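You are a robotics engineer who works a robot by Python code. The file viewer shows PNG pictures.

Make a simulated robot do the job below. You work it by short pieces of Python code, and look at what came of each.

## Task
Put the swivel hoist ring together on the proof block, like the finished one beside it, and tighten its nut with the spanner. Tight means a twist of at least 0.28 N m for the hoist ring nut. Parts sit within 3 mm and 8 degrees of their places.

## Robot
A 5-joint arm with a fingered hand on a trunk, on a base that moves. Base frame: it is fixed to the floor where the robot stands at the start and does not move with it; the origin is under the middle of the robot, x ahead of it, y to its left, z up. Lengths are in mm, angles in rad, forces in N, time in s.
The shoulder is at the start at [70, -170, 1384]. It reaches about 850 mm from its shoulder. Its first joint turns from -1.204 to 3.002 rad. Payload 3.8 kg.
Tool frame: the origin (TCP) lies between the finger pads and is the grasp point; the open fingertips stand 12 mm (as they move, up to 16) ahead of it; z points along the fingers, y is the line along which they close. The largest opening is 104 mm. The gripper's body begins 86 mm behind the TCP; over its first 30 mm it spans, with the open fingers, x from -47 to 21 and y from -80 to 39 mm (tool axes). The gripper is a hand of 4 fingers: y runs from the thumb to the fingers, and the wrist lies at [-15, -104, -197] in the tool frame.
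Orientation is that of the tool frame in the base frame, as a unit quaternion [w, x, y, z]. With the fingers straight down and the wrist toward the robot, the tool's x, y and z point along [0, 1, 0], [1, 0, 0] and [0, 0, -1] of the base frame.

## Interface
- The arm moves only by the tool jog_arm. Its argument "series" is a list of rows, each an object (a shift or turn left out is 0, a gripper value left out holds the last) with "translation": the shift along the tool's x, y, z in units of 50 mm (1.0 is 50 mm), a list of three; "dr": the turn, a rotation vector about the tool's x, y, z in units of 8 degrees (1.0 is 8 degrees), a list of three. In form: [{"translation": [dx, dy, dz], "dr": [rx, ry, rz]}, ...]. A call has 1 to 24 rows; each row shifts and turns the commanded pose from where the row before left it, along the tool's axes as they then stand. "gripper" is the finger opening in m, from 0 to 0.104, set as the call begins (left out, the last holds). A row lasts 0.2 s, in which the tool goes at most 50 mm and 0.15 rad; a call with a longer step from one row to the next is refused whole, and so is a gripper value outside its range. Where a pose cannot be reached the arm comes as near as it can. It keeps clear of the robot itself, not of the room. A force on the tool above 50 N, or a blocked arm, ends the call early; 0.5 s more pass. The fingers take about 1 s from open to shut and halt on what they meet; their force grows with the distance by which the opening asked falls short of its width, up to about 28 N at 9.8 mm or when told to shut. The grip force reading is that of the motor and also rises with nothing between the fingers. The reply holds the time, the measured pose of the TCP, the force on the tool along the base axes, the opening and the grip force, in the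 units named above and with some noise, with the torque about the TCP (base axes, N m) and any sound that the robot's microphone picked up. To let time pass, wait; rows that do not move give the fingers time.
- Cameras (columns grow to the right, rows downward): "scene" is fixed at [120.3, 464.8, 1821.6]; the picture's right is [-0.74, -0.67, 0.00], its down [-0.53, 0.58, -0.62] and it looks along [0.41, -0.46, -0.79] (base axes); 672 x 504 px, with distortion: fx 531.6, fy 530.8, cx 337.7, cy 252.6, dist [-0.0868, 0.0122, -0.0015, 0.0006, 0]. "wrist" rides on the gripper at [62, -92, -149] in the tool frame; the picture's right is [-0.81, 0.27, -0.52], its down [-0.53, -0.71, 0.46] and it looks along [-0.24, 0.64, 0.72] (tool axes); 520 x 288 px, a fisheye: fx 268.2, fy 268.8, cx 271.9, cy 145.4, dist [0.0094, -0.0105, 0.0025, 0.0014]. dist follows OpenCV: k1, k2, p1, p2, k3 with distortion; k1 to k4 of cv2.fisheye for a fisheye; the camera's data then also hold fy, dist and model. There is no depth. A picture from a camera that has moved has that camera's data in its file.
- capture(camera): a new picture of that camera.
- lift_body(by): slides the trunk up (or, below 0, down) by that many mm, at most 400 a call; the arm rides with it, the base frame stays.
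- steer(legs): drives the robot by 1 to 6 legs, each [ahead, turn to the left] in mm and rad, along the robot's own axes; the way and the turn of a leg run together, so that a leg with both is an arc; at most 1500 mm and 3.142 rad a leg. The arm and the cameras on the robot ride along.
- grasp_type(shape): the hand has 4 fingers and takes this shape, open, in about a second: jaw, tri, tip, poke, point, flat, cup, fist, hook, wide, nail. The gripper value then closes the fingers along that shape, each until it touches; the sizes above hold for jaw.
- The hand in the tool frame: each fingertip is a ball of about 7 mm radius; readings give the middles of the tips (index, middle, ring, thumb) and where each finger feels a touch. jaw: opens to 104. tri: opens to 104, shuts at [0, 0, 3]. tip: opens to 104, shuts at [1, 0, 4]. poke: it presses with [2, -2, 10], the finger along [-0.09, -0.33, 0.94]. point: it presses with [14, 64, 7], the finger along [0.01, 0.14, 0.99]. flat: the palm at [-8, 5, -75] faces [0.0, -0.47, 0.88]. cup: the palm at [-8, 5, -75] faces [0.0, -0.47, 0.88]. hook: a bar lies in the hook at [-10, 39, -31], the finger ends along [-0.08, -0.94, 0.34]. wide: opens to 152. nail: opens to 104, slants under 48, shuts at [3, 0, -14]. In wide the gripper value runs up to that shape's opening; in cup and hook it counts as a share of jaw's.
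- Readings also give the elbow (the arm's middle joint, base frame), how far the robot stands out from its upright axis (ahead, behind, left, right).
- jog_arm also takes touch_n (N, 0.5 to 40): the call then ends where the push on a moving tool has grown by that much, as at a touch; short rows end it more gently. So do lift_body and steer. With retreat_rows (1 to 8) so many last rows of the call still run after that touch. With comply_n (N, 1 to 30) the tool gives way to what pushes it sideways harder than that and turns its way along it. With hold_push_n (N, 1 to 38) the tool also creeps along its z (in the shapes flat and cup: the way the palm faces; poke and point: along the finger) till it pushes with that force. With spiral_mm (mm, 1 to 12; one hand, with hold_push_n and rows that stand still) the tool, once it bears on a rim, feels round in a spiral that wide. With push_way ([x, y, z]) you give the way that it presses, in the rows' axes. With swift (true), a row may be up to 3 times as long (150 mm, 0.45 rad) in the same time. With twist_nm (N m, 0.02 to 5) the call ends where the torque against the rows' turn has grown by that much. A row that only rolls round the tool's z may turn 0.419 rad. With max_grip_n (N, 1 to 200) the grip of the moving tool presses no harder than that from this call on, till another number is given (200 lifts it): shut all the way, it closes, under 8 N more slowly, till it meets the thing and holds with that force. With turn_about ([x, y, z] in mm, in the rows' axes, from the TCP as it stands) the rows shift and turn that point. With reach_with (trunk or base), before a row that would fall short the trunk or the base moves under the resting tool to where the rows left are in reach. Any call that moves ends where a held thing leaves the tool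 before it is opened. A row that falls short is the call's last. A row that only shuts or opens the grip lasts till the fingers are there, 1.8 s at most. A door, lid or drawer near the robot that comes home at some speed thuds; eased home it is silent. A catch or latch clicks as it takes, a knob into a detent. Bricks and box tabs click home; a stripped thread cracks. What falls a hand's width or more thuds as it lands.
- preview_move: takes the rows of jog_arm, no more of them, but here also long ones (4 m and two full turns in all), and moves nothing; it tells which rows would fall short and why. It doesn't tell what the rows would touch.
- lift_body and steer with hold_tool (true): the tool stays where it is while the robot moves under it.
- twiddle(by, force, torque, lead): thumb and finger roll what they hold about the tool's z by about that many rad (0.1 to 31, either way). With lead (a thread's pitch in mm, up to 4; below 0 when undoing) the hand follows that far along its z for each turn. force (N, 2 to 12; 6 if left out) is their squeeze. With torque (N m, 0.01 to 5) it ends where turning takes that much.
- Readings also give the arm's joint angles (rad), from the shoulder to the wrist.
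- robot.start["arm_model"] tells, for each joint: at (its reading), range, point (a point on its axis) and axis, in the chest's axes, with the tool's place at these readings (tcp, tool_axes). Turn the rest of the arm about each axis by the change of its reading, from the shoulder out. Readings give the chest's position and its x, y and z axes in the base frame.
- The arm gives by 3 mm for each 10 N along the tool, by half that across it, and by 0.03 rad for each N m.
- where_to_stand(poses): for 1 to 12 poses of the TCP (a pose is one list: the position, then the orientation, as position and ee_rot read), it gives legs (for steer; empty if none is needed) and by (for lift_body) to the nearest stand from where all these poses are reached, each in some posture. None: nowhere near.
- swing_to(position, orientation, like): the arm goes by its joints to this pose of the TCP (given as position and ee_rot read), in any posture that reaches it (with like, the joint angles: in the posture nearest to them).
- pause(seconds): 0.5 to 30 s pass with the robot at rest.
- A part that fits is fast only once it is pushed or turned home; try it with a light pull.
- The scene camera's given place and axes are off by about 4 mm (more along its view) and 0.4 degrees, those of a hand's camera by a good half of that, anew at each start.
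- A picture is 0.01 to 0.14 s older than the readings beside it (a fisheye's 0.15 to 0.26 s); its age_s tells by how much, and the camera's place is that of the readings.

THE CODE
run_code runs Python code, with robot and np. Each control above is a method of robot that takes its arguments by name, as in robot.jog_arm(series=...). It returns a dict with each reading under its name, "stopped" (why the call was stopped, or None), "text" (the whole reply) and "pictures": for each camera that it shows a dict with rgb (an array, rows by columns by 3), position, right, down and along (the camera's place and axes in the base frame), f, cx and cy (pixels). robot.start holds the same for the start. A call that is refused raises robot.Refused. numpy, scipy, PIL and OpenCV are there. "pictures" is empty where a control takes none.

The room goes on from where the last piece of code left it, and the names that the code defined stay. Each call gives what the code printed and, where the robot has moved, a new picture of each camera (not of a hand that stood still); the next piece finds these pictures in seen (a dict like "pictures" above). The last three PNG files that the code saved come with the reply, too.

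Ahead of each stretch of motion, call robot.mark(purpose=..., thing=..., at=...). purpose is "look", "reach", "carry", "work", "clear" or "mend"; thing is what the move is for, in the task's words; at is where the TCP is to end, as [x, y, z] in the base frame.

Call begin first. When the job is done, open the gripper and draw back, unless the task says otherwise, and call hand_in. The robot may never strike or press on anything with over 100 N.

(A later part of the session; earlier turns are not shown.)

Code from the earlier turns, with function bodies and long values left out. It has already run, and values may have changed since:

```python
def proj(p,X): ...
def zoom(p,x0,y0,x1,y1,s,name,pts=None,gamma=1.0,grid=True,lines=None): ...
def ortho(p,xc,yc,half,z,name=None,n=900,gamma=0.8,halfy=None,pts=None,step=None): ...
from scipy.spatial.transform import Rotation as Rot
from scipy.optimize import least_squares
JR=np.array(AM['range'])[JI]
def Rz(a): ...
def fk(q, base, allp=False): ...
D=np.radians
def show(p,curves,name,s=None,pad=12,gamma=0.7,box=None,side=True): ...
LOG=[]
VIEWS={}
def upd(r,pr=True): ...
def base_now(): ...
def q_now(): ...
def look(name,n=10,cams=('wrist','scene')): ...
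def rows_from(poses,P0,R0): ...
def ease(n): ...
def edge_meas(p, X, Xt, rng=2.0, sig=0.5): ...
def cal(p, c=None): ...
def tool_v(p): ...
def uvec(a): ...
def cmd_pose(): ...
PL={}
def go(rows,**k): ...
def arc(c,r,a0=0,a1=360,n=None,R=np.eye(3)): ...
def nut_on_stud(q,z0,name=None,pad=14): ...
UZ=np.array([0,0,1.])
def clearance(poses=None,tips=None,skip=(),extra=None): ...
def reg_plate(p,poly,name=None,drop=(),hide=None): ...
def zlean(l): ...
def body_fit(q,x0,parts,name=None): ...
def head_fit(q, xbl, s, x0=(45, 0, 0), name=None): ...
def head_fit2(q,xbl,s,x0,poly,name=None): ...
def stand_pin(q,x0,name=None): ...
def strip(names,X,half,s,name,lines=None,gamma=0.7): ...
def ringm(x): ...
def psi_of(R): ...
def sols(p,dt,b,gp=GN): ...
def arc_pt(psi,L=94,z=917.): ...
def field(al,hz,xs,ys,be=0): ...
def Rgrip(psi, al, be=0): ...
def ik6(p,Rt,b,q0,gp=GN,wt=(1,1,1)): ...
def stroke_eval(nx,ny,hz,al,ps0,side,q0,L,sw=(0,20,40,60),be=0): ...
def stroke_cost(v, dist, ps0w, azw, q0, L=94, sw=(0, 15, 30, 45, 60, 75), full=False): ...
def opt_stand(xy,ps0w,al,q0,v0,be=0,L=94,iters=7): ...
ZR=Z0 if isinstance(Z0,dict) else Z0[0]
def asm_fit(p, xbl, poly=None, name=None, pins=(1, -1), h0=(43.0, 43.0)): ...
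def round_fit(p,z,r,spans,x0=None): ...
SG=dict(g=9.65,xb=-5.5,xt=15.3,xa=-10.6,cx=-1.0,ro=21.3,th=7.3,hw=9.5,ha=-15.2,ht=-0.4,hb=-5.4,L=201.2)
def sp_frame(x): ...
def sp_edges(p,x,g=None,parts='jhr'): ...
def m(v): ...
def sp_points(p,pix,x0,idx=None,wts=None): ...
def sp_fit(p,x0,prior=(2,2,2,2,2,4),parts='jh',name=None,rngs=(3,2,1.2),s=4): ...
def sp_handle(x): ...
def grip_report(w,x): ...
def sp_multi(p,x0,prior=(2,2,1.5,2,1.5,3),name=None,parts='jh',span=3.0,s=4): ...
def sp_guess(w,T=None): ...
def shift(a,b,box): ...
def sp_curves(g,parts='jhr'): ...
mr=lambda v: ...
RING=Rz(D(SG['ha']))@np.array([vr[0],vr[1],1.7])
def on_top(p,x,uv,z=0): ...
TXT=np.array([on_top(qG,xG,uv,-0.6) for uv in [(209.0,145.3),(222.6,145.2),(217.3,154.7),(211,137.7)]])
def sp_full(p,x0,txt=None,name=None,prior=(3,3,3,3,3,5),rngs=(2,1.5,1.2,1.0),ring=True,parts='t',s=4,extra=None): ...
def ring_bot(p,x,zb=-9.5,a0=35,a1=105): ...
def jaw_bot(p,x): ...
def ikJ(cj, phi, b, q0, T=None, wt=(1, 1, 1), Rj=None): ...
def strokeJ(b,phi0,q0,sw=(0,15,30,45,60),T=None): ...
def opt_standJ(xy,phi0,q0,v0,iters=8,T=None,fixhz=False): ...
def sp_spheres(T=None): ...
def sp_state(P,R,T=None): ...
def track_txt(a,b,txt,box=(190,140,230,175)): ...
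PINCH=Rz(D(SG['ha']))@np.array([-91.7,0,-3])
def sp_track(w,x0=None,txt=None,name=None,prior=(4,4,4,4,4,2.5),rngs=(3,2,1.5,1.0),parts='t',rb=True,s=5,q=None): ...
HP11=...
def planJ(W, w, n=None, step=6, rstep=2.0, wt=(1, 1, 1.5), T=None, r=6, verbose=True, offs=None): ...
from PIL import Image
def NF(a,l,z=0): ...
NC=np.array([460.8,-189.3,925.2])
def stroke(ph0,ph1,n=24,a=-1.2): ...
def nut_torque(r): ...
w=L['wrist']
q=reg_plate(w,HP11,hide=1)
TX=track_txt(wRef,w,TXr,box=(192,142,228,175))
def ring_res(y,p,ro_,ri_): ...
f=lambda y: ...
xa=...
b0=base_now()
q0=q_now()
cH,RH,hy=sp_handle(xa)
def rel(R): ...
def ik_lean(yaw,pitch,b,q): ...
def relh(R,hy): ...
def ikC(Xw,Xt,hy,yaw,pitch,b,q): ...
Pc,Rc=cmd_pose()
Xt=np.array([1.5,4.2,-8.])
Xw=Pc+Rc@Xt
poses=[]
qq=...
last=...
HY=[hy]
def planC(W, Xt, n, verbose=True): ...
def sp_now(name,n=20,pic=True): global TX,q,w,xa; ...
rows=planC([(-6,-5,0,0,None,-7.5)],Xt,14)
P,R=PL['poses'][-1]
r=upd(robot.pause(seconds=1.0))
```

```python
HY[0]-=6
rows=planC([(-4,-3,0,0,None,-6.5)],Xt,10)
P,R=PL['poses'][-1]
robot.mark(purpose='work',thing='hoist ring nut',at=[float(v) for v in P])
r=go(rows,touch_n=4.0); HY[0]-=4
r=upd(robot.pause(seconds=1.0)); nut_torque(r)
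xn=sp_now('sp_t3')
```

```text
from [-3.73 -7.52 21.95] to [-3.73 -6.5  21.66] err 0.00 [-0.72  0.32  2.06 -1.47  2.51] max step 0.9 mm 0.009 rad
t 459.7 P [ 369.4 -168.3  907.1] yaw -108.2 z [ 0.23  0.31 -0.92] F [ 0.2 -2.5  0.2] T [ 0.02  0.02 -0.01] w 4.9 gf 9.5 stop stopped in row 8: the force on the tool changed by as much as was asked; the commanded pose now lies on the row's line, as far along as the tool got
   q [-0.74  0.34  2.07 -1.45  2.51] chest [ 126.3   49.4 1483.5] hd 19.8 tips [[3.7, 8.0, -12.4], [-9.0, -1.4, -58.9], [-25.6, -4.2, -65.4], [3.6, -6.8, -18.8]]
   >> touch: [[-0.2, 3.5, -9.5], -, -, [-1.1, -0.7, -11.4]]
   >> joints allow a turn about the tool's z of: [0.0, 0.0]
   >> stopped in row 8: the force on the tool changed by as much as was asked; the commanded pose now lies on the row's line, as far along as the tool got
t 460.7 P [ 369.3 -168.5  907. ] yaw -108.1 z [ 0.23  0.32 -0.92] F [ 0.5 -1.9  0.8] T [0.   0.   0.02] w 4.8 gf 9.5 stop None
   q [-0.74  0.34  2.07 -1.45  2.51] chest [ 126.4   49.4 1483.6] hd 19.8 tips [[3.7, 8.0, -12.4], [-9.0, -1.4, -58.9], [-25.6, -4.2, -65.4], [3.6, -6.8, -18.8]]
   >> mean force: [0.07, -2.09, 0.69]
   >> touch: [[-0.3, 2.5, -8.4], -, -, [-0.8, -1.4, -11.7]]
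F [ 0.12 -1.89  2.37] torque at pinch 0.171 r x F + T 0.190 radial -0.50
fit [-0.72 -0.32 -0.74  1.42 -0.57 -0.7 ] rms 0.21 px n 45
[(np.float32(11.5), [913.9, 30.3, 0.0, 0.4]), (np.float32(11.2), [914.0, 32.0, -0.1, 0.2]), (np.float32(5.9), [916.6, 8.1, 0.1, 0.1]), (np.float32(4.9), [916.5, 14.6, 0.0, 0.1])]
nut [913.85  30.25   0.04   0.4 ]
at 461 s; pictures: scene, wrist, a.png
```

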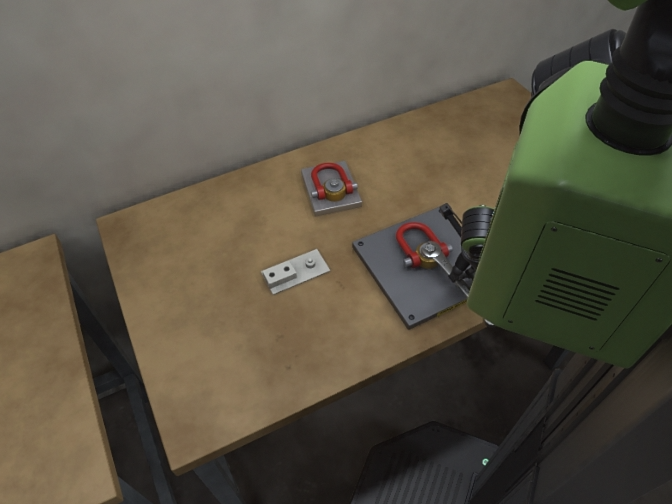

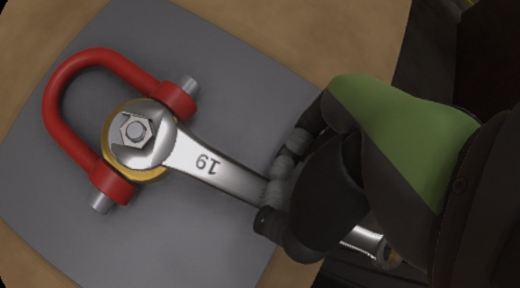

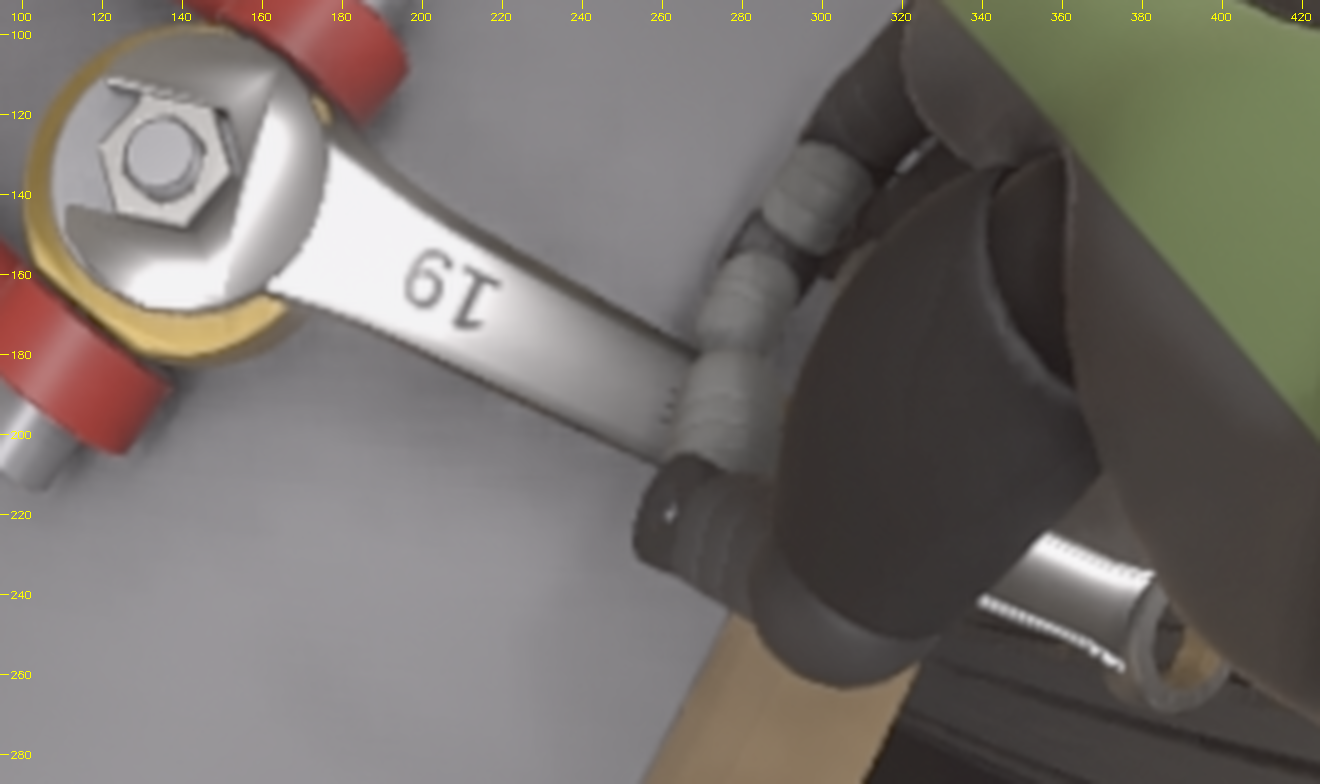

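```python
HY[0]=-15.0
rows=planC([(0,0,2.7,0,None,None)],Xt,4)
P,R=PL['poses'][-1]
robot.mark(purpose='mend',thing='spanner',at=[float(v) for v in P])
r=go(rows+[ZR]*3); nut_torque(r)
F=np.array(r['mean force'])
if -F[1]>3.3:
    rows=planC([(0,0.4,1.9,0,None,None)],Xt,2)
    r=go(rows+[ZR]*4,gripper=0.0085); nut_torque(r)
xn=sp_now('sp_o1')
```

```text
from [-3.52 -6.74 21.76] to [-3.52 -6.74 21.94] err 0.00 [-0.73  0.33  2.07 -1.46  2.5 ] max step 0.9 mm 0.002 rad
t 462.2 P [ 370.7 -167.7  906.7] yaw -108.6 z [ 0.23  0.31 -0.92] F [-1.5 -4.3  0.7] T [ 0.   -0.03  0.01] w 4.9 gf 9.3 stop None
   q [-0.73  0.33  2.07 -1.46  2.51] chest [ 125.9   48.9 1483.6] hd 19.8 tips [[4.1, 8.8, -12.9], [-9.0, -1.4, -58.9], [-25.6, -4.2, -65.4], [3.6, -6.8, -18.8]]
   >> mean force: [-1.68, -4.16, 1.25]
   >> touch: [[-0.5, 2.9, -9.4], -, -, [-1.2, -1.4, -12.0]]
   >> joints allow a turn about the tool's z of: [0.0, 0.0]
F [-1.63 -3.96  2.93] torque at pinch 0.390 r x F + T 0.402 radial 0.74
from [-3.52 -6.74 21.94] to [-3.52 -6.74 22.21] err 0.00 [-0.73  0.32  2.07 -1.46  2.5 ] max step 1.0 mm 0.003 rad
t 463.9 P [ 371.8 -164.8  906.6] yaw -108.7 z [ 0.23  0.32 -0.92] F [-0.7 -2.7 -0.4] T [ 0.06 -0.01  0.  ] w 10.9 gf 8.2 stop None
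   q [-0.73  0.33  2.07 -1.46  2.5 ] chest [ 126.2   49.4 1483.5] hd 19.8 tips [[3.3, 11.6, -13.2], [-9.4, -4.2, -48.8], [-25.1, -7.5, -58.2], [3.2, -10.6, -15.9]]
   >> mean force: [-0.53, -1.48, 0.84]
   >> touch: [[-0.9, 6.7, -8.0], -, -, [-0.8, -4.9, -8.7]]
   >> joints allow a turn about the tool's z of: [0.0, 0.0]
F [-0.48 -1.28  2.52] torque at pinch 0.125 r x F + T 0.126 radial 0.15
fit [-0.59 -0.84 -1.78  0.98 -0.49 -0.13] rms 0.28 px n 45
[(np.float32(11.1), [913.1, 29.9, -0.0, 0.1]), (np.float32(10.8), [913.3, 29.3, -0.0, 0.1]), (np.float32(5.1), [916.8, 41.3, -0.4, -0.1]), (np.float32(4.7), [916.3, 13.2, -0.0, 0.2])]
nut [913.08  29.86  -0.04   0.05]
at 464 s; pictures: scene, wrist, a.png
```

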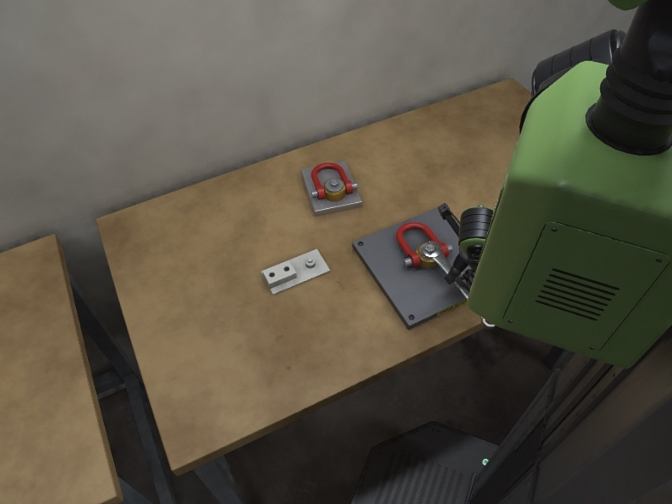

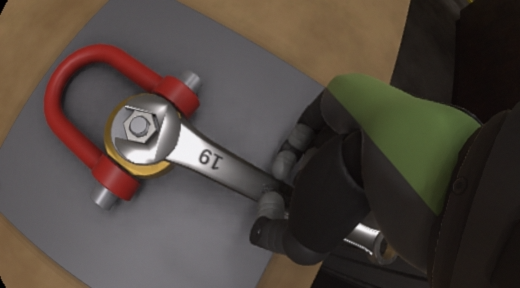

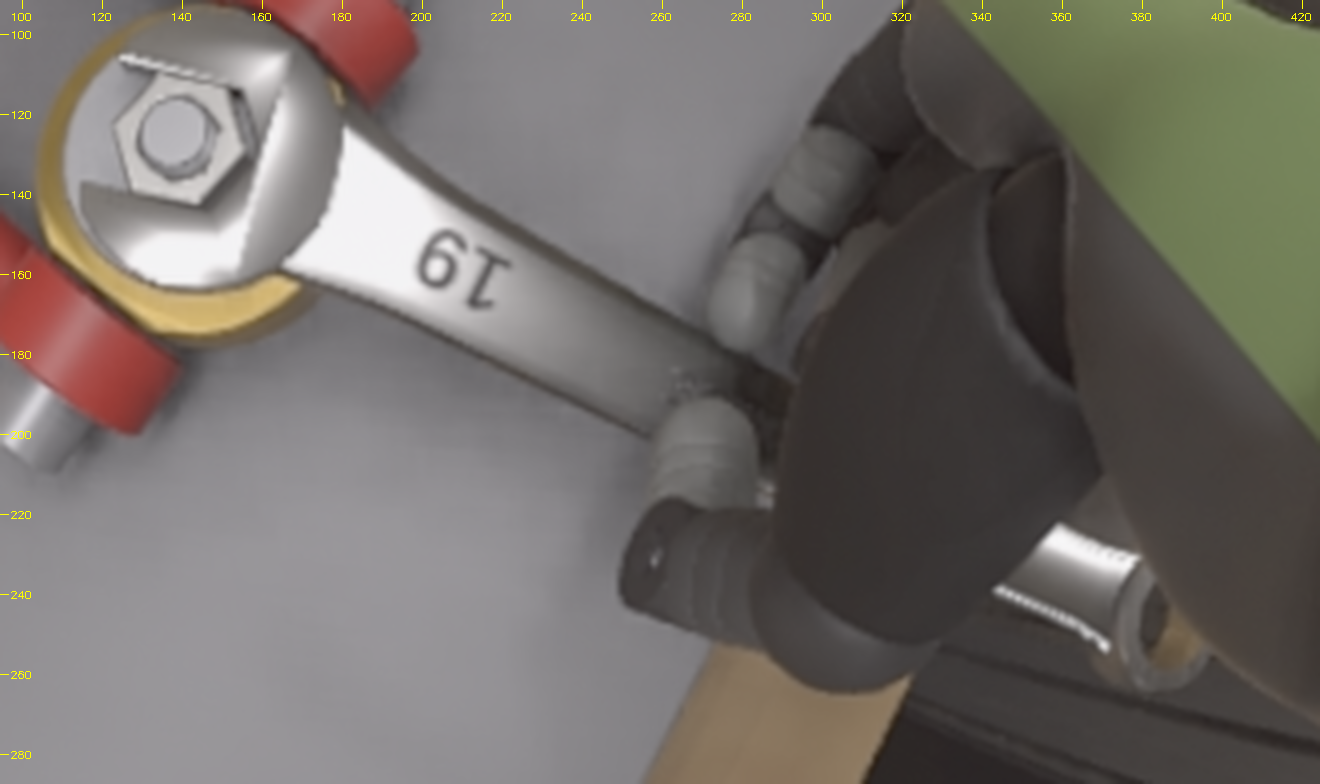

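```python
def push_of(r):
    F=np.array(r['mean force'])-np.array([-0.05,-0.2,0]); return -F@uvec(HY[0]+90)
Xt=np.array([1.5,6.7,-8.])
rows=planC([(0,0,2.6,0,None,None)],Xt,3)
r=go(rows+[ZR]*3); nut_torque(r)
for g in (0.0135,0.0175):
    p=push_of(r); print('push',p)
    if p<2.8: break
    rows=planC([(0,0.4,2.0+np.clip((3.9-p)/1.2,-0.5,1.0),0,None,None)],Xt,2)
    r=go(rows+[ZR]*3,gripper=g); nut_torque(r)
xn=sp_now('sp_o2')
```

```text
from [-3.51 -6.77 22.22] to [-3.51 -6.77 22.47] err 0.00 [-0.73  0.32  2.07 -1.46  2.5 ] max step 1.1 mm 0.002 rad
t 465.6 P [ 371.2 -161.8  906.9] yaw -108.5 z [ 0.24  0.32 -0.92] F [-0.8 -1.7 -0.6] T [0.03 0.   0.02] w 10.0 gf 5.4 stop None
   q [-0.73  0.32  2.07 -1.45  2.5 ] chest [ 126.1   49.3 1483.6] hd 19.8 tips [[3.3, 11.6, -13.2], [-8.8, -4.7, -54.0], [-24.9, -5.7, -61.6], [2.8, -9.9, -16.6]]
   >> mean force: [-0.89, -1.97, -0.1]
   >> touch: [[1.7, 6.4, -9.8], -, -, [-0.9, -4.4, -9.2]]
   >> joints allow a turn about the tool's z of: [0.0, 0.0]
F [-0.84 -1.77  1.58] torque at pinch 0.180 r x F + T 0.202 radial 0.32
push 1.9270967104177683
fit [ 0.4  -0.41 -0.75  1.89  0.32 -0.76] rms 0.20 px n 47
[(np.float32(11.8), [913.7, 28.7, 0.0, 0.3]), (np.float32(11.6), [913.8, 27.6, -0.0, 0.3]), (np.float32(5.8), [916.2, 45.7, -0.4, -0.0]), (np.float32(4.0), [916.3, -2.6, -0.0, 0.0])]
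nut [913.66  28.66   0.03   0.26]
at 466 s; pictures: scene, wrist, a.png
```

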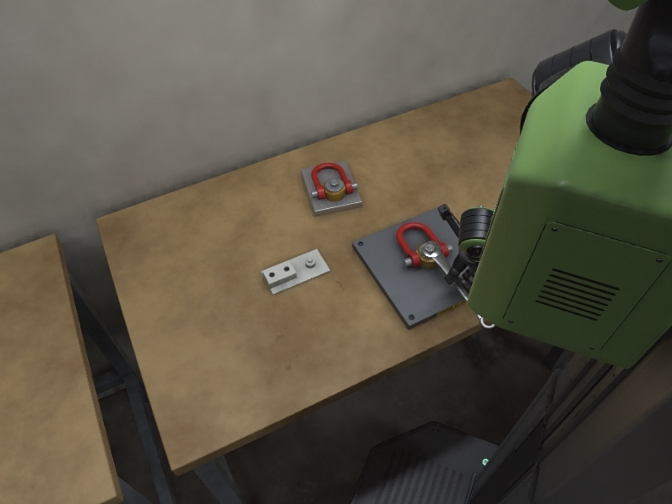

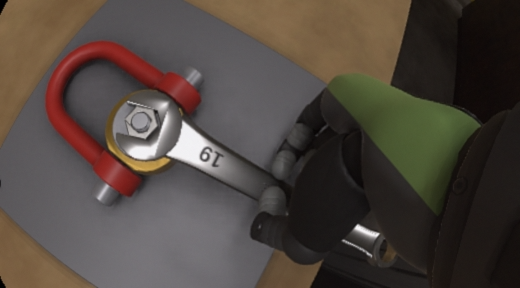

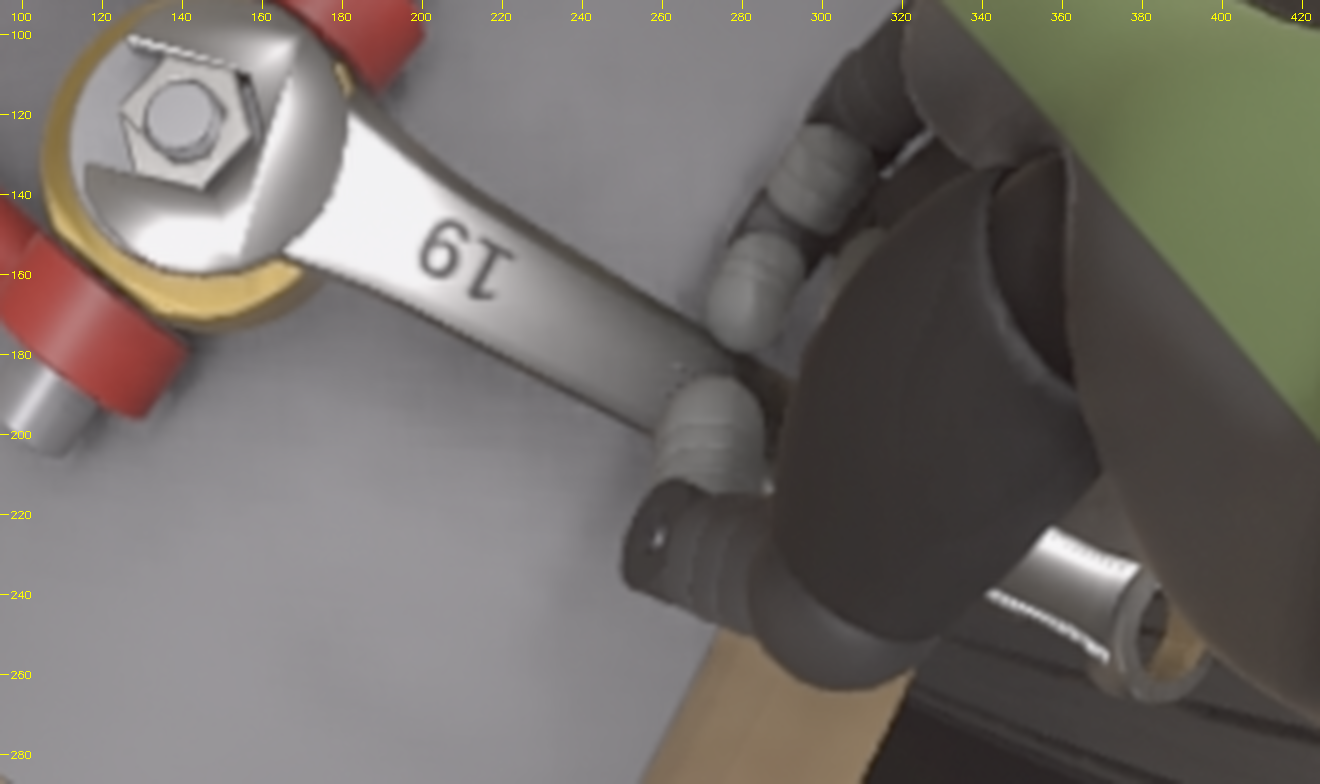

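```python
def ring_fit(p,x0,name=None,txt=None):
    def cur(x):
        c,R=sp_frame(x); Rh=R@Rz(D(SG['ha'])); return sp_edges(p,x,None,'th')+[arc(c+R@RING,15.2,20,150,n=10,R=Rh),arc(c+R@RING,10.0,20,150,n=8,R=Rh)]
    x=np.array(x0,float); x00=x.copy()
    for rg in (3,2,1.5,1):
        M=[edge_meas(p,X,Xt,rg) for X,Xt in cur(x)]
        def f(y):
            out=[((proj(p,X)-e)*nr).sum(1)*np.clip((st-2)/5,0,1) for (X,Xt),(e,nr,st) in zip(cur(y),M)]; c,R=sp_frame(y)
            if txt is not None: out.append((proj(p,c+TXT@R.T)-txt).ravel())
            return np.concatenate(out+[(y-x00)/np.array([1.5,1.5,1.5,5,5,3])])
        x=least_squares(f,x,loss='soft_l1',f_scale=0.4).x
    if name: show(p,[X for X,_ in cur(x)],name,side=False,s=5)
    return x
from functools import partial
QS={}
RC={'sp_t1b':(396.5,250),'sp_t2':(389.5,254),'sp_t3':(387.5,255),'sp_o1':(385,250),'sp_o2':(384,252.5)}
ims=[]
for k in RC:
    v=VIEWS[k]['wrist']; qq_=reg_plate(v,HP11,hide=1); QS[k]=qq_
    ims.append(ortho(qq_,459,-189.5,32,924.7,n=520))
Image.fromarray(np.vstack([np.hstack(ims[:3]),np.hstack(ims[3:]+[ims[0]*0])])).save('a.png')
```

```text
fit [-0.38  0.37 -0.9   0.02 -0.72 -0.71] rms 0.25 px n 48
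fit [ 0.95 -0.29 -0.22  0.81  0.25 -0.22] rms 0.23 px n 46
fit [-0.72 -0.32 -0.74  1.42 -0.57 -0.7 ] rms 0.21 px n 45
fit [-0.59 -0.84 -1.78  0.98 -0.49 -0.13] rms 0.28 px n 45
fit [ 0.4  -0.41 -0.75  1.89  0.32 -0.76] rms 0.20 px n 47
at 466 s; pictures: a.png
```

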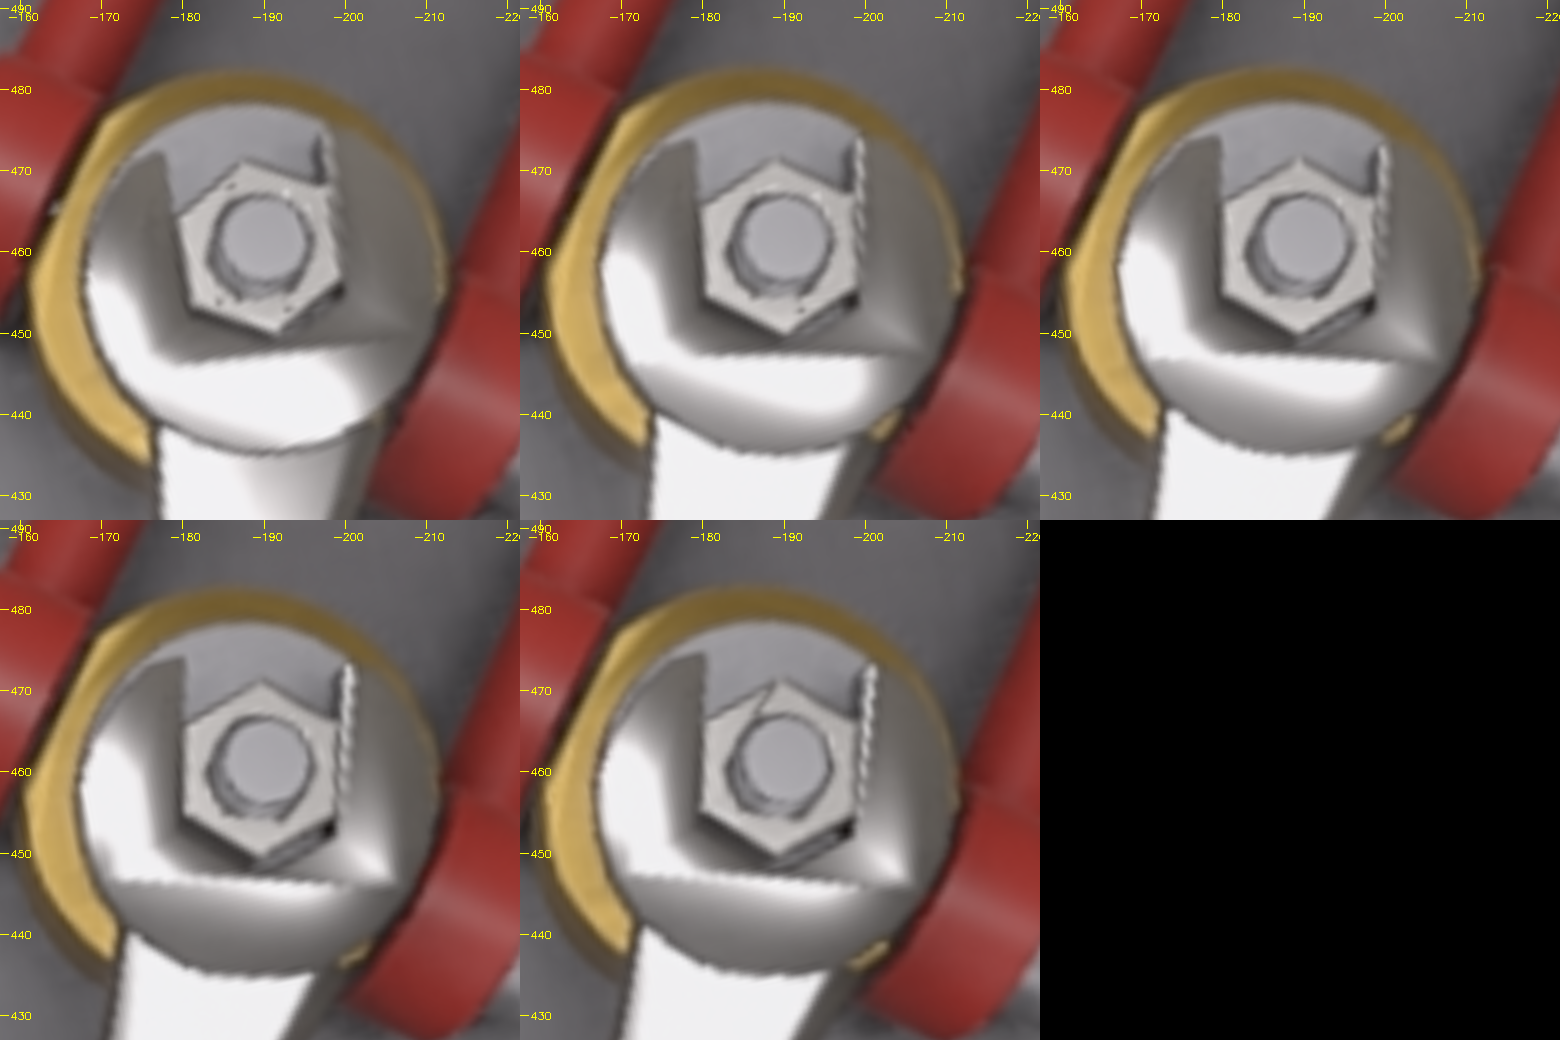

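```python
print([ (e['clock'],e['sound']) for e in LOG[-20:] if 'sound' in e], list(LOG[-1].keys()))
HY[0]=-17.5
for i in range(4):
    rows=planC([(0,0,1.5,0,None,None)],Xt,2,verbose=False)
    r=go(rows+[ZR]*3); nut_torque(r)
    if push_of(r)>3.6: break
xn=sp_now('sp_o3')
```

```text
[] ['stopped', 'text', 'clock', 'position', 'ee_rot', 'force', 'mean force', 'ft_torque', 'grip_width', 'gripper_force', 'shape', 'fingertips', 'touch', 'joint angles', 'elbow', "joints allow a turn about the tool's z of", 'trunk travel left (down, up)', 'robot x, y, heading', 'stands out', 'chest position', 'chest axes']
t 467.0 P [ 372.  -160.9  907.7] yaw -108.6 z [ 0.23  0.33 -0.92] F [-1.3 -3.8  1.4] T [ 0.04  0.02 -0.03] w 9.4 gf 2.1 stop None
   q [-0.73  0.32  2.07 -1.45  2.5 ] chest [ 126.2   49.  1483.6] hd 19.8 tips [[2.8, 13.3, -13.1], [-8.5, -4.1, -52.3], [-24.7, -5.6, -59.3], [2.5, -10.5, -15.6]]
   >> mean force: [-0.95, -2.99, 0.38]
   >> touch: [[2.1, 8.4, -9.4], -, -, [-0.3, -4.7, -9.5]]
   >> joints allow a turn about the tool's z of: [0.0, 0.0]
F [-0.9  -2.79  2.06] torque at pinch 0.272 r x F + T 0.243 radial 0.06
t 468.4 P [ 372.  -159.3  907.2] yaw -108.8 z [ 0.23  0.33 -0.92] F [-2.7 -3.2  1.6] T [ 0.04  0.   -0.03] w 10.1 gf 4.5 stop None
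   q [-0.72  0.31  2.07 -1.46  2.5 ] chest [ 125.3   50.5 1484.5] hd 19.8 tips [[2.8, 13.3, -13.1], [-8.1, -3.3, -57.4], [-25.1, -4.0, -63.7], [2.4, -10.7, -15.9]]
   >> mean force: [-2.57, -3.34, 0.69]
   >> touch: [[2.4, 7.2, -10.8], -, -, [-1.2, -4.1, -9.9]]
   >> joints allow a turn about the tool's z of: [0.0, 0.0]
F [-2.52 -3.14  2.37] torque at pinch 0.350 r x F + T 0.324 radial 1.45
fit [ 0.32 -0.03 -1.37  0.42  0.08 -0.38] rms 0.20 px n 46
[(np.float32(10.8), [913.7, 26.6, 0.1, 0.1]), (np.float32(10.8), [913.7, 27.2, 0.1, 0.1]), (np.float32(9.9), [914.7, 31.6, -0.2, 0.1]), (np.float32(5.6), [916.6, 7.9, -0.0, 0.0])]
nut [913.73  26.56   0.09   0.1 ]
at 468 s; pictures: scene, wrist, a.png
```

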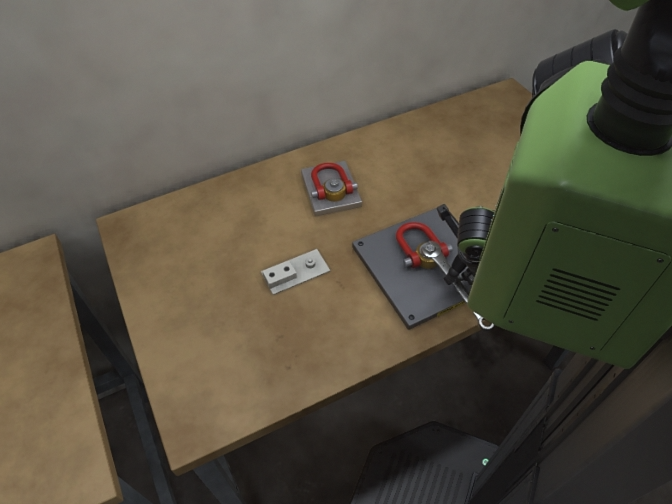

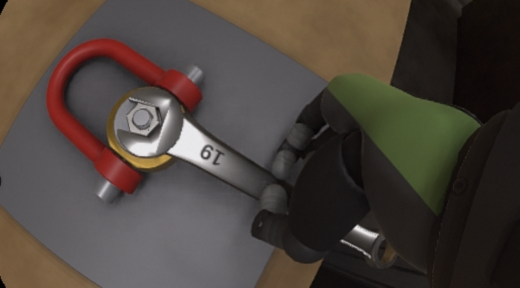

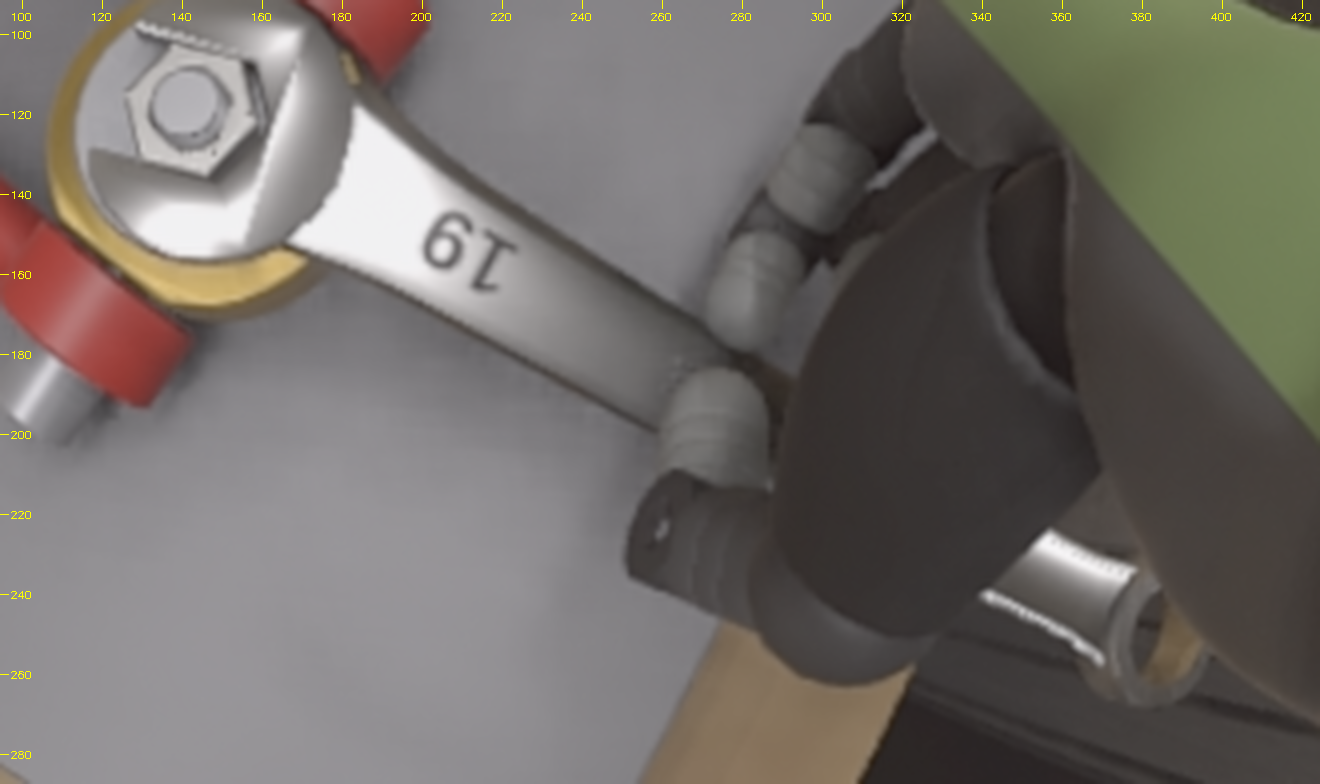

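```python
HY[0]=-19.0; Xt=np.array([2.0,7.5,-10.])
for g in (0.0135,0.0175):
    p=push_of(r); print('push',p)
    if p<2.6: break
    rows=planC([(0,0.3,2.6+np.clip((3.9-p)/1.0,-0.5,1.2),0,None,None)],Xt,2)
    r=go(rows+[ZR]*3,gripper=g); nut_torque(r)
xn=sp_now('sp_o4')
```

```text
push 3.7893600766138893
from [ 0.49 -6.75 22.92] to [ 0.49 -6.75 22.93] err 0.00 [-0.71  0.31  2.07 -1.46  2.49] max step 1.4 mm 0.003 rad
t 469.6 P [ 374.3 -157.5  908. ] yaw -108.8 z [ 0.23  0.33 -0.92] F [-0.7 -1.4 -0.8] T [ 0.01 -0.02 -0.01] w 15.2 gf 0.1 stop None
   q [-0.72  0.31  2.07 -1.46  2.5 ] chest [ 125.7   50.9 1484.5] hd 19.8 tips [[3.5, 15.2, -13.6], [-8.2, -3.3, -47.5], [-25.4, -6.7, -55.8], [3.9, -15.1, -14.1]]
   >> mean force: [-1.91, -2.3, 0.48]
   >> touch: [[3.2, 11.1, -11.9], -, -, -]
   >> joints allow a turn about the tool's z of: [0.0, 0.0]
F [-1.86 -2.1   2.16] torque at pinch 0.238 r x F + T 0.231 radial 1.07
push 2.5911457760488763
fit [ 0.04  0.12 -0.47 -0.05 -0.24  0.05] rms 0.17 px n 48
[(np.float32(11.3), [913.4, 27.4, -0.0, 0.0]), (np.float32(10.8), [914.0, 26.3, -0.0, 0.1]), (np.float32(5.7), [916.6, 9.4, 0.0, 0.0]), (np.float32(5.2), [916.0, 41.2, -0.1, 0.0])]
nut [913.44  27.4   -0.01   0.02]
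at 470 s; pictures: scene, wrist, a.png
```

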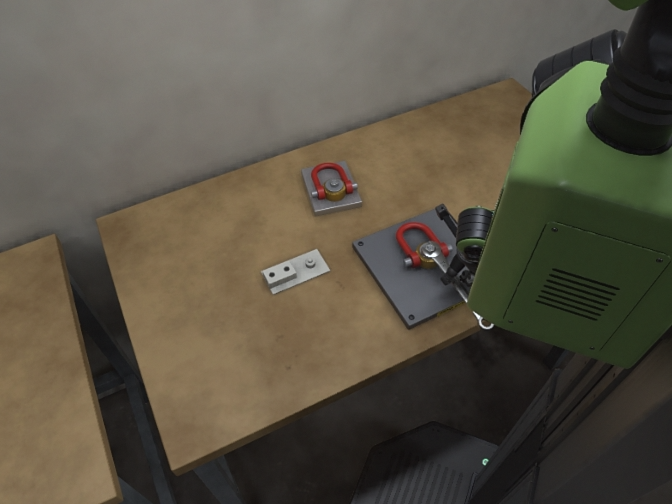

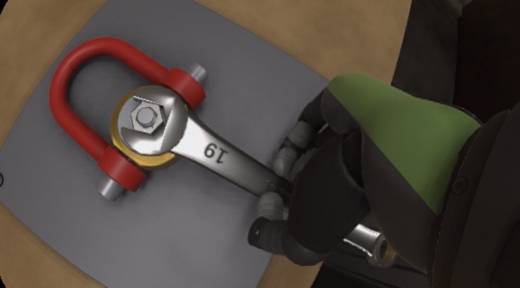

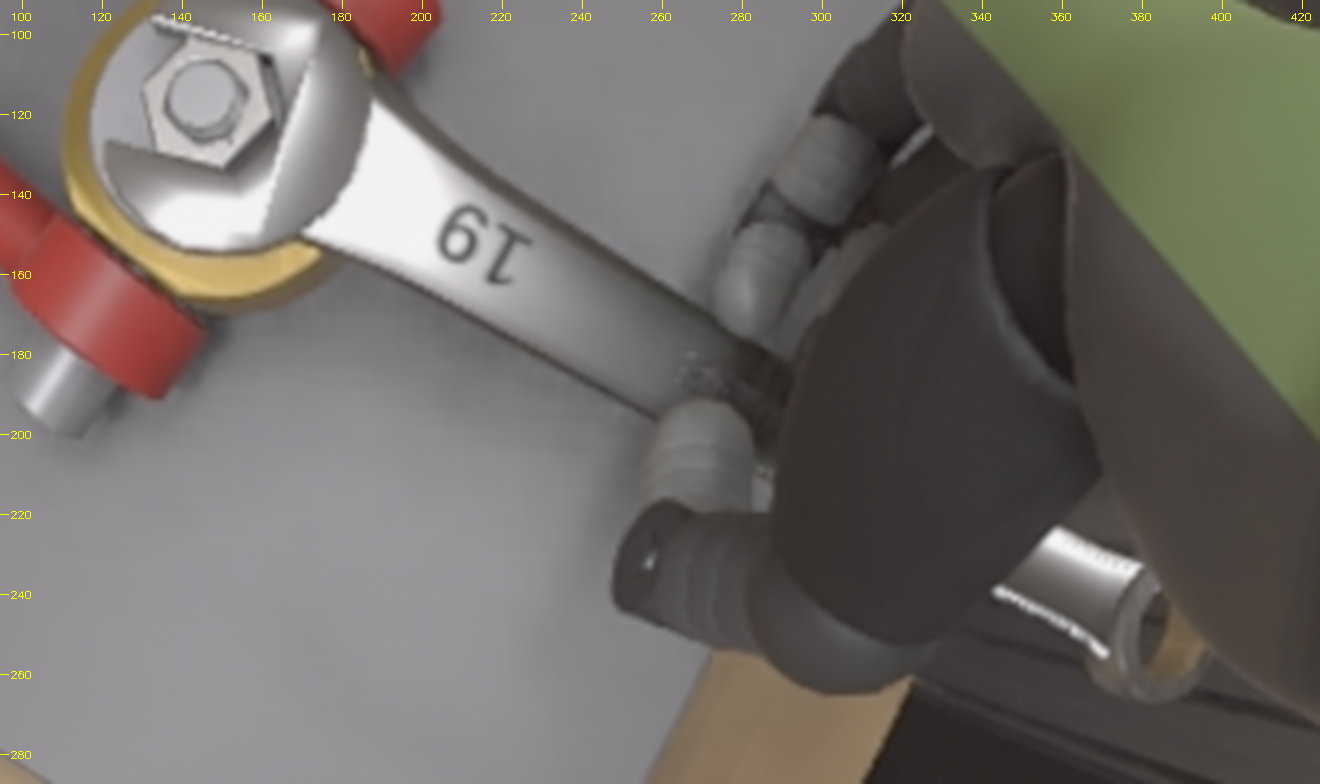

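```python
L=look('sp_o4b',n=30); w=L['wrist']; sA=L['scene']; q=reg_plate(w,HP11,hide=1)
zoom(w,362,222,412,272,14,'b.png',gamma=0.55)
best=[]
for p0 in (-4,-6,-8):
    for y0 in (-4,-6):
        x0=np.array([459,-189.5,925.8,y0,p0,-1.0]); xr=ring_fit(q,x0); c,R=sp_frame(xr); print(x0[3:5],xr,'ring px',proj(q,(c+R@RING)[None])[0].round(1),'scene',proj(cal(sA),(c+R@RING)[None])[0].round(1))
zoom(sA,465,300,505,340,16,'c.png',gamma=0.7)
```

```text
fit [ 0.04  0.12 -0.48 -0.01 -0.25  0.  ] rms 0.19 px n 48
[-4. -4.] [ 459.8  -189.4   928.41   -4.15   -2.57   -6.94] ring px [388.5 249.6] scene [484.9 320. ]
[-6. -4.] [ 459.82 -189.36  928.19   -5.67   -2.19   -8.03] ring px [386.1 255.7] scene [482.8 321.1]
[-4. -6.] [ 460.21 -189.49  927.54   -4.15   -3.83   -8.83] ring px [382.5 248.3] scene [483.9 321.4]
[-6. -6.] [ 459.68 -189.07  929.37   -4.89   -5.06   -5.89] ring px [381.8 252. ] scene [482.9 322.1]
[-4. -8.] [ 460.46 -189.67  926.55   -4.15   -4.84  -10.46] ring px [377.5 246.9] scene [483.1 322.6]
[-6. -8.] [ 460.66 -189.26  926.14   -5.62   -7.51    0.16] ring px [375.2 253.8] scene [480.7 323.7]
at 470 s; pictures: b.png, c.png
```

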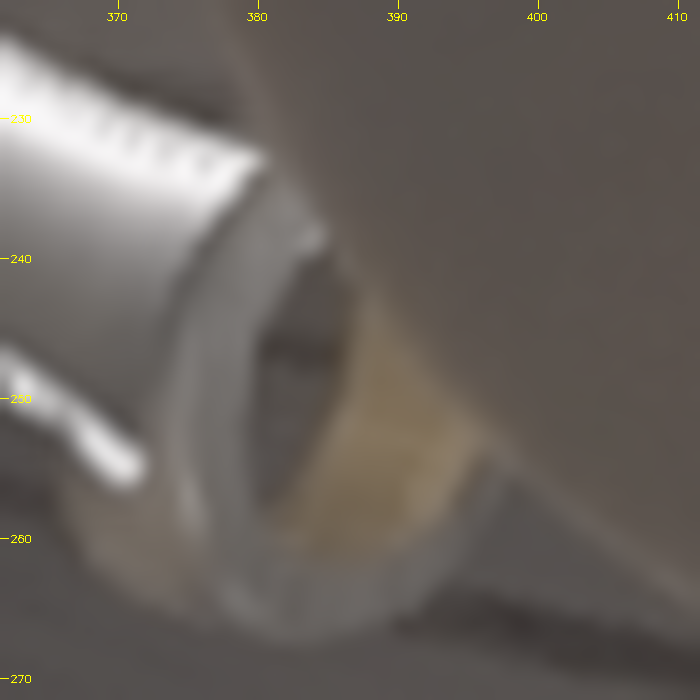

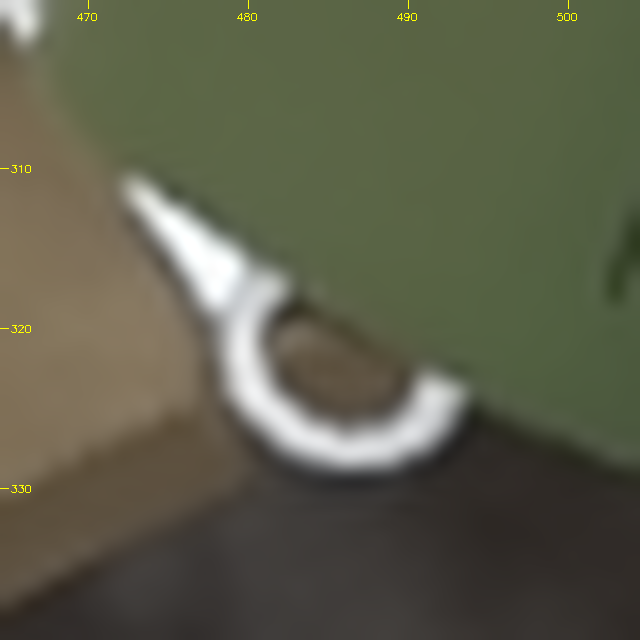

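```python
sc=cal(sA)
f=lambda X:np.r_[proj(q,X[None])[0]-[387.3,249.5],(proj(sc,X[None])[0]-[486.3,321.8])]
rr=least_squares(f,np.array([270,-125,912.])); print(rr.x,rr.fun)
ro_=np.array([(375.3,242),(374.3,250),(375,258),(378,265),(383,267.3),(389,265.7),(394,261.5),(397.5,256)]); ri_=np.array([(381.5,242),(379.3,250),(379.8,257),(382,261),(385,262.2),(390,260.3),(394,256.3)])
x0=np.array([459.5,-189.5,926,-4.2,-3.5,-2.0])
def f(y):
    c,R=sp_frame(y); return np.r_[ring_res(y,q,ro_,ri_),(proj(sc,(c+R@RING)[None])[0]-[486.3,321.8])*0.7,(y-x0)/np.array([1,0.3,1,4,8,2])]
rr=least_squares(f,x0); xa=rr.x; print(xa,rr.fun.round(1))
c,R=sp_frame(xa); Pv,Rv=tool_v(w); print('pinch in tool',Rv.T@(c+R@PINCH-Pv),'ring',c+R@RING,'state',sp_state(c,R,(np.zeros(3),np.eye(3)))[1:]); grip_report(w,xa)
show(q,[X for X,_ in sp_edges(q,xa,None,'th')]+[arc(c+R@RING,15.2,0,180,R=R@Rz(D(SG['ha'])))[0]],'a.png',side=False,s=5)
```

```text
[ 268.82 -121.94  910.48] [ 0.25 -0.23 -0.75  0.3 ]
[ 458.99 -189.48  926.01   -4.15   -3.97   -1.46] [ 1.  -0.3 -0.8 -0.2 -0.2 -0.5 -0.5 -0.5  0.3 -0.5 -0.3  0.6  0.8  0.5  0.7 -0.9 -0.7 -0.5  0.1  0.   0.  -0.1  0.3]
pinch in tool [ 0.76 -0.02 -9.22] ring [ 270.94 -122.15  913.01] state (np.float64(-4.146863595751855), np.float64(-4.205114621610853), np.float64(-0.41808823152220004))
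handle yaw -18.7 psi -108.6 handle dir in tool [ 1.   -0.03  0.05] normal in tool [ 0.03 -0.39 -0.92] jaw in tool [92.42 -3.72 -7.46]
  tip [-89.6  -15.83  -4.87] touch [-89.7  -11.38  -4.83]
  tip [-102.44  -11.61   33.15] touch None
  tip [-88.39  11.8    7.53] touch None
at 470 s; pictures: a.png
```

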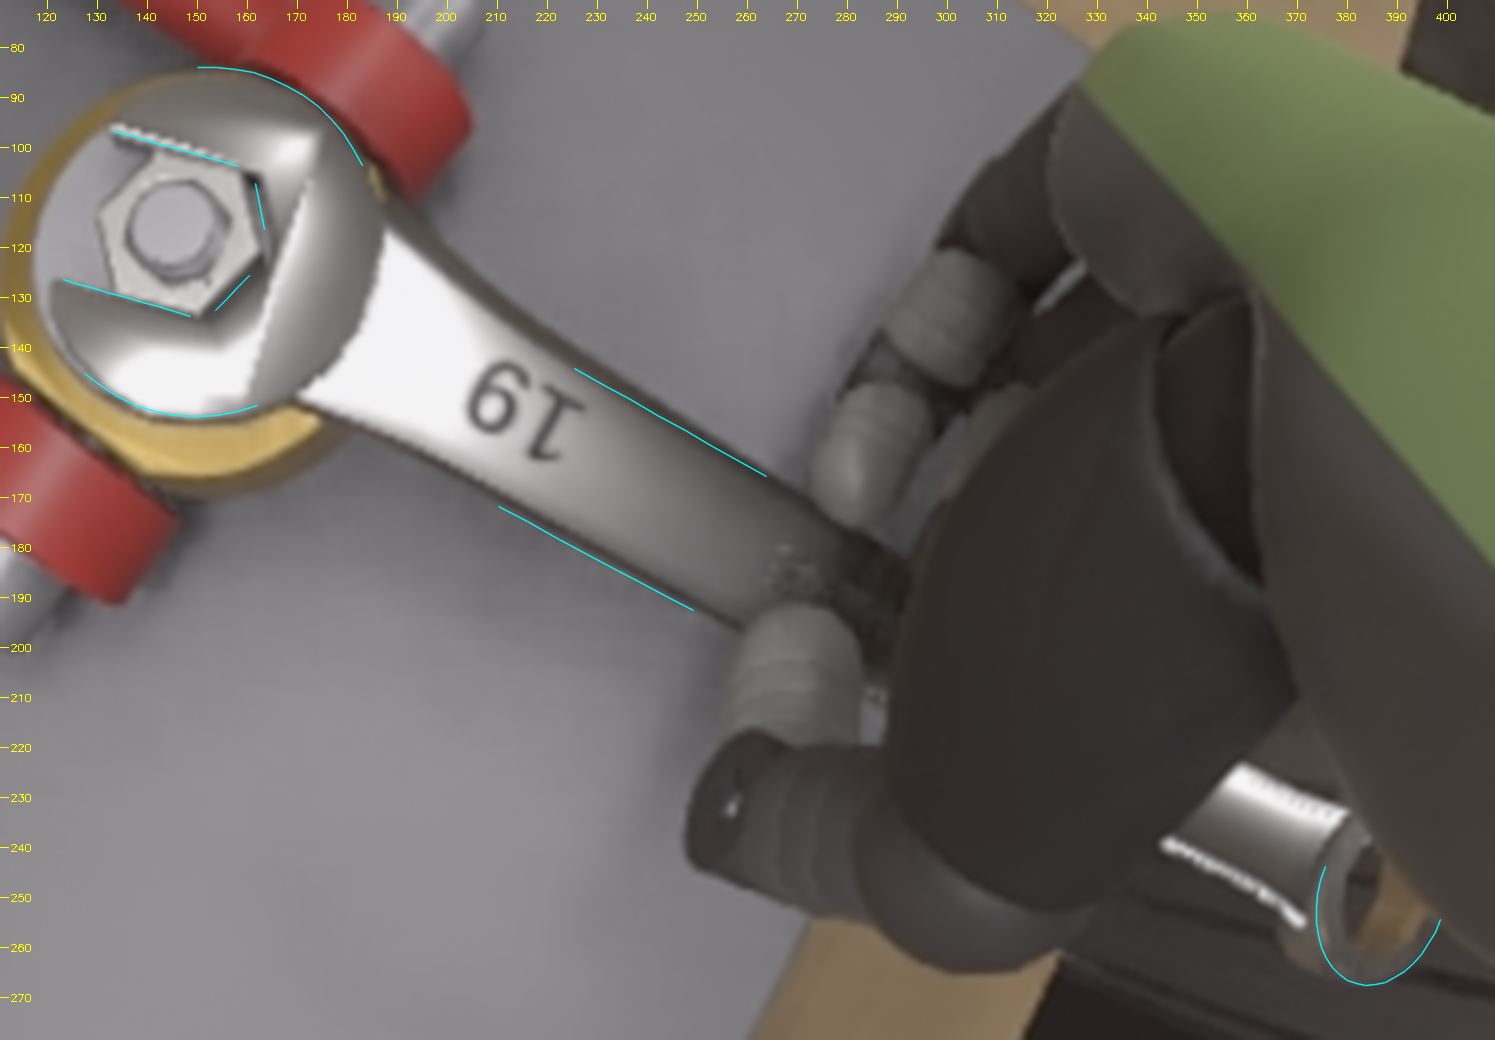

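```python
HY[0]=-18.7; Pc,Rc=cmd_pose(); b0=base_now(); q0=q_now(); print(relh(Rc,HY[0]))
XB=np.array([2.8,17.0,-13.6]); Xw=Pc+Rc@XB+uvec(HY[0]+90)*2
for yaw in (0,-3,-6,-9):
    print(yaw,[(p,)+tuple(np.round([o[1][2],o[2],o[0][3]],2).tolist()) for p in (4,7,10,13,16) for o in [ikC(Xw,XB,HY[0],yaw,p,b0,q0)]])
print(robot.start['arm_model'])
```

```text
[ 0.19 -6.75 22.93]
0 [(4, 14.66, 0.0, -1.74), (7, 12.68, 0.0, -1.8), (10, 10.84, 0.0, -1.87), (13, 9.12, 0.0, -1.92), (16, 7.5, 0.0, -1.97)]
-3 [(4, 13.65, 0.0, -1.77), (7, 11.49, 0.0, -1.84), (10, 9.47, 0.0, -1.9), (13, 7.57, 0.0, -1.95), (16, 5.77, 0.0, -2.0)]
-6 [(4, 12.5, 0.0, -1.8), (7, 10.15, 0.0, -1.87), (10, 7.94, 0.0, -1.93), (13, 5.84, 0.0, -1.98), (16, 5.11, 1.17, -2.01)]
-9 [(4, 11.2, 0.0, -1.83), (7, 8.65, 0.0, -1.9), (10, 6.23, 0.0, -1.96), (13, 4.43, 0.42, -2.01), (16, 4.64, 2.48, -2.01)]
{'at': [-0.40125, 0.02042, 0.0, 2.50594, 0.0, -1.45892, 0.0171], 'range': [[-1.15192, 2.96706], [-0.40143, 2.56563], [0.0, 0.0], [0.03491, 2.51327], [0.0, 0.0], [-2.00713, 2.00713], [-3.00197, 3.00197]], 'point': [[70.0, -100.2, 0.1], [70.0, -169.4, 0.1], [30.2, -171.5, -93.7], [-35.3, -176.4, -324.0], [57.9, -175.2, -303.4], [223.8, -172.1, -205.3], [256.9, -172.6, -249.2]], 'axis': [[0.0, -1.0, 0.0001], [-0.9206, 0.0, 0.3905], [0.0, 0.0, 0.0], [0.0079, -0.9998, 0.0189], [0.0, 0.0, 0.0], [0.0079, -0.9998, 0.0189], [0.602, -0.0103, -0.7984]], 'slides': [False, False, False, False, False, False, False], 'tcp': [328.4, -159.3, -402.6], 'tool_axes': [[0.0058, 0.9999, -0.0085], [1.0, -0.0058, 0.0003], [0.0002, -0.0085, -1.0]]}
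at 470 s; pictures: scene, wrist
```

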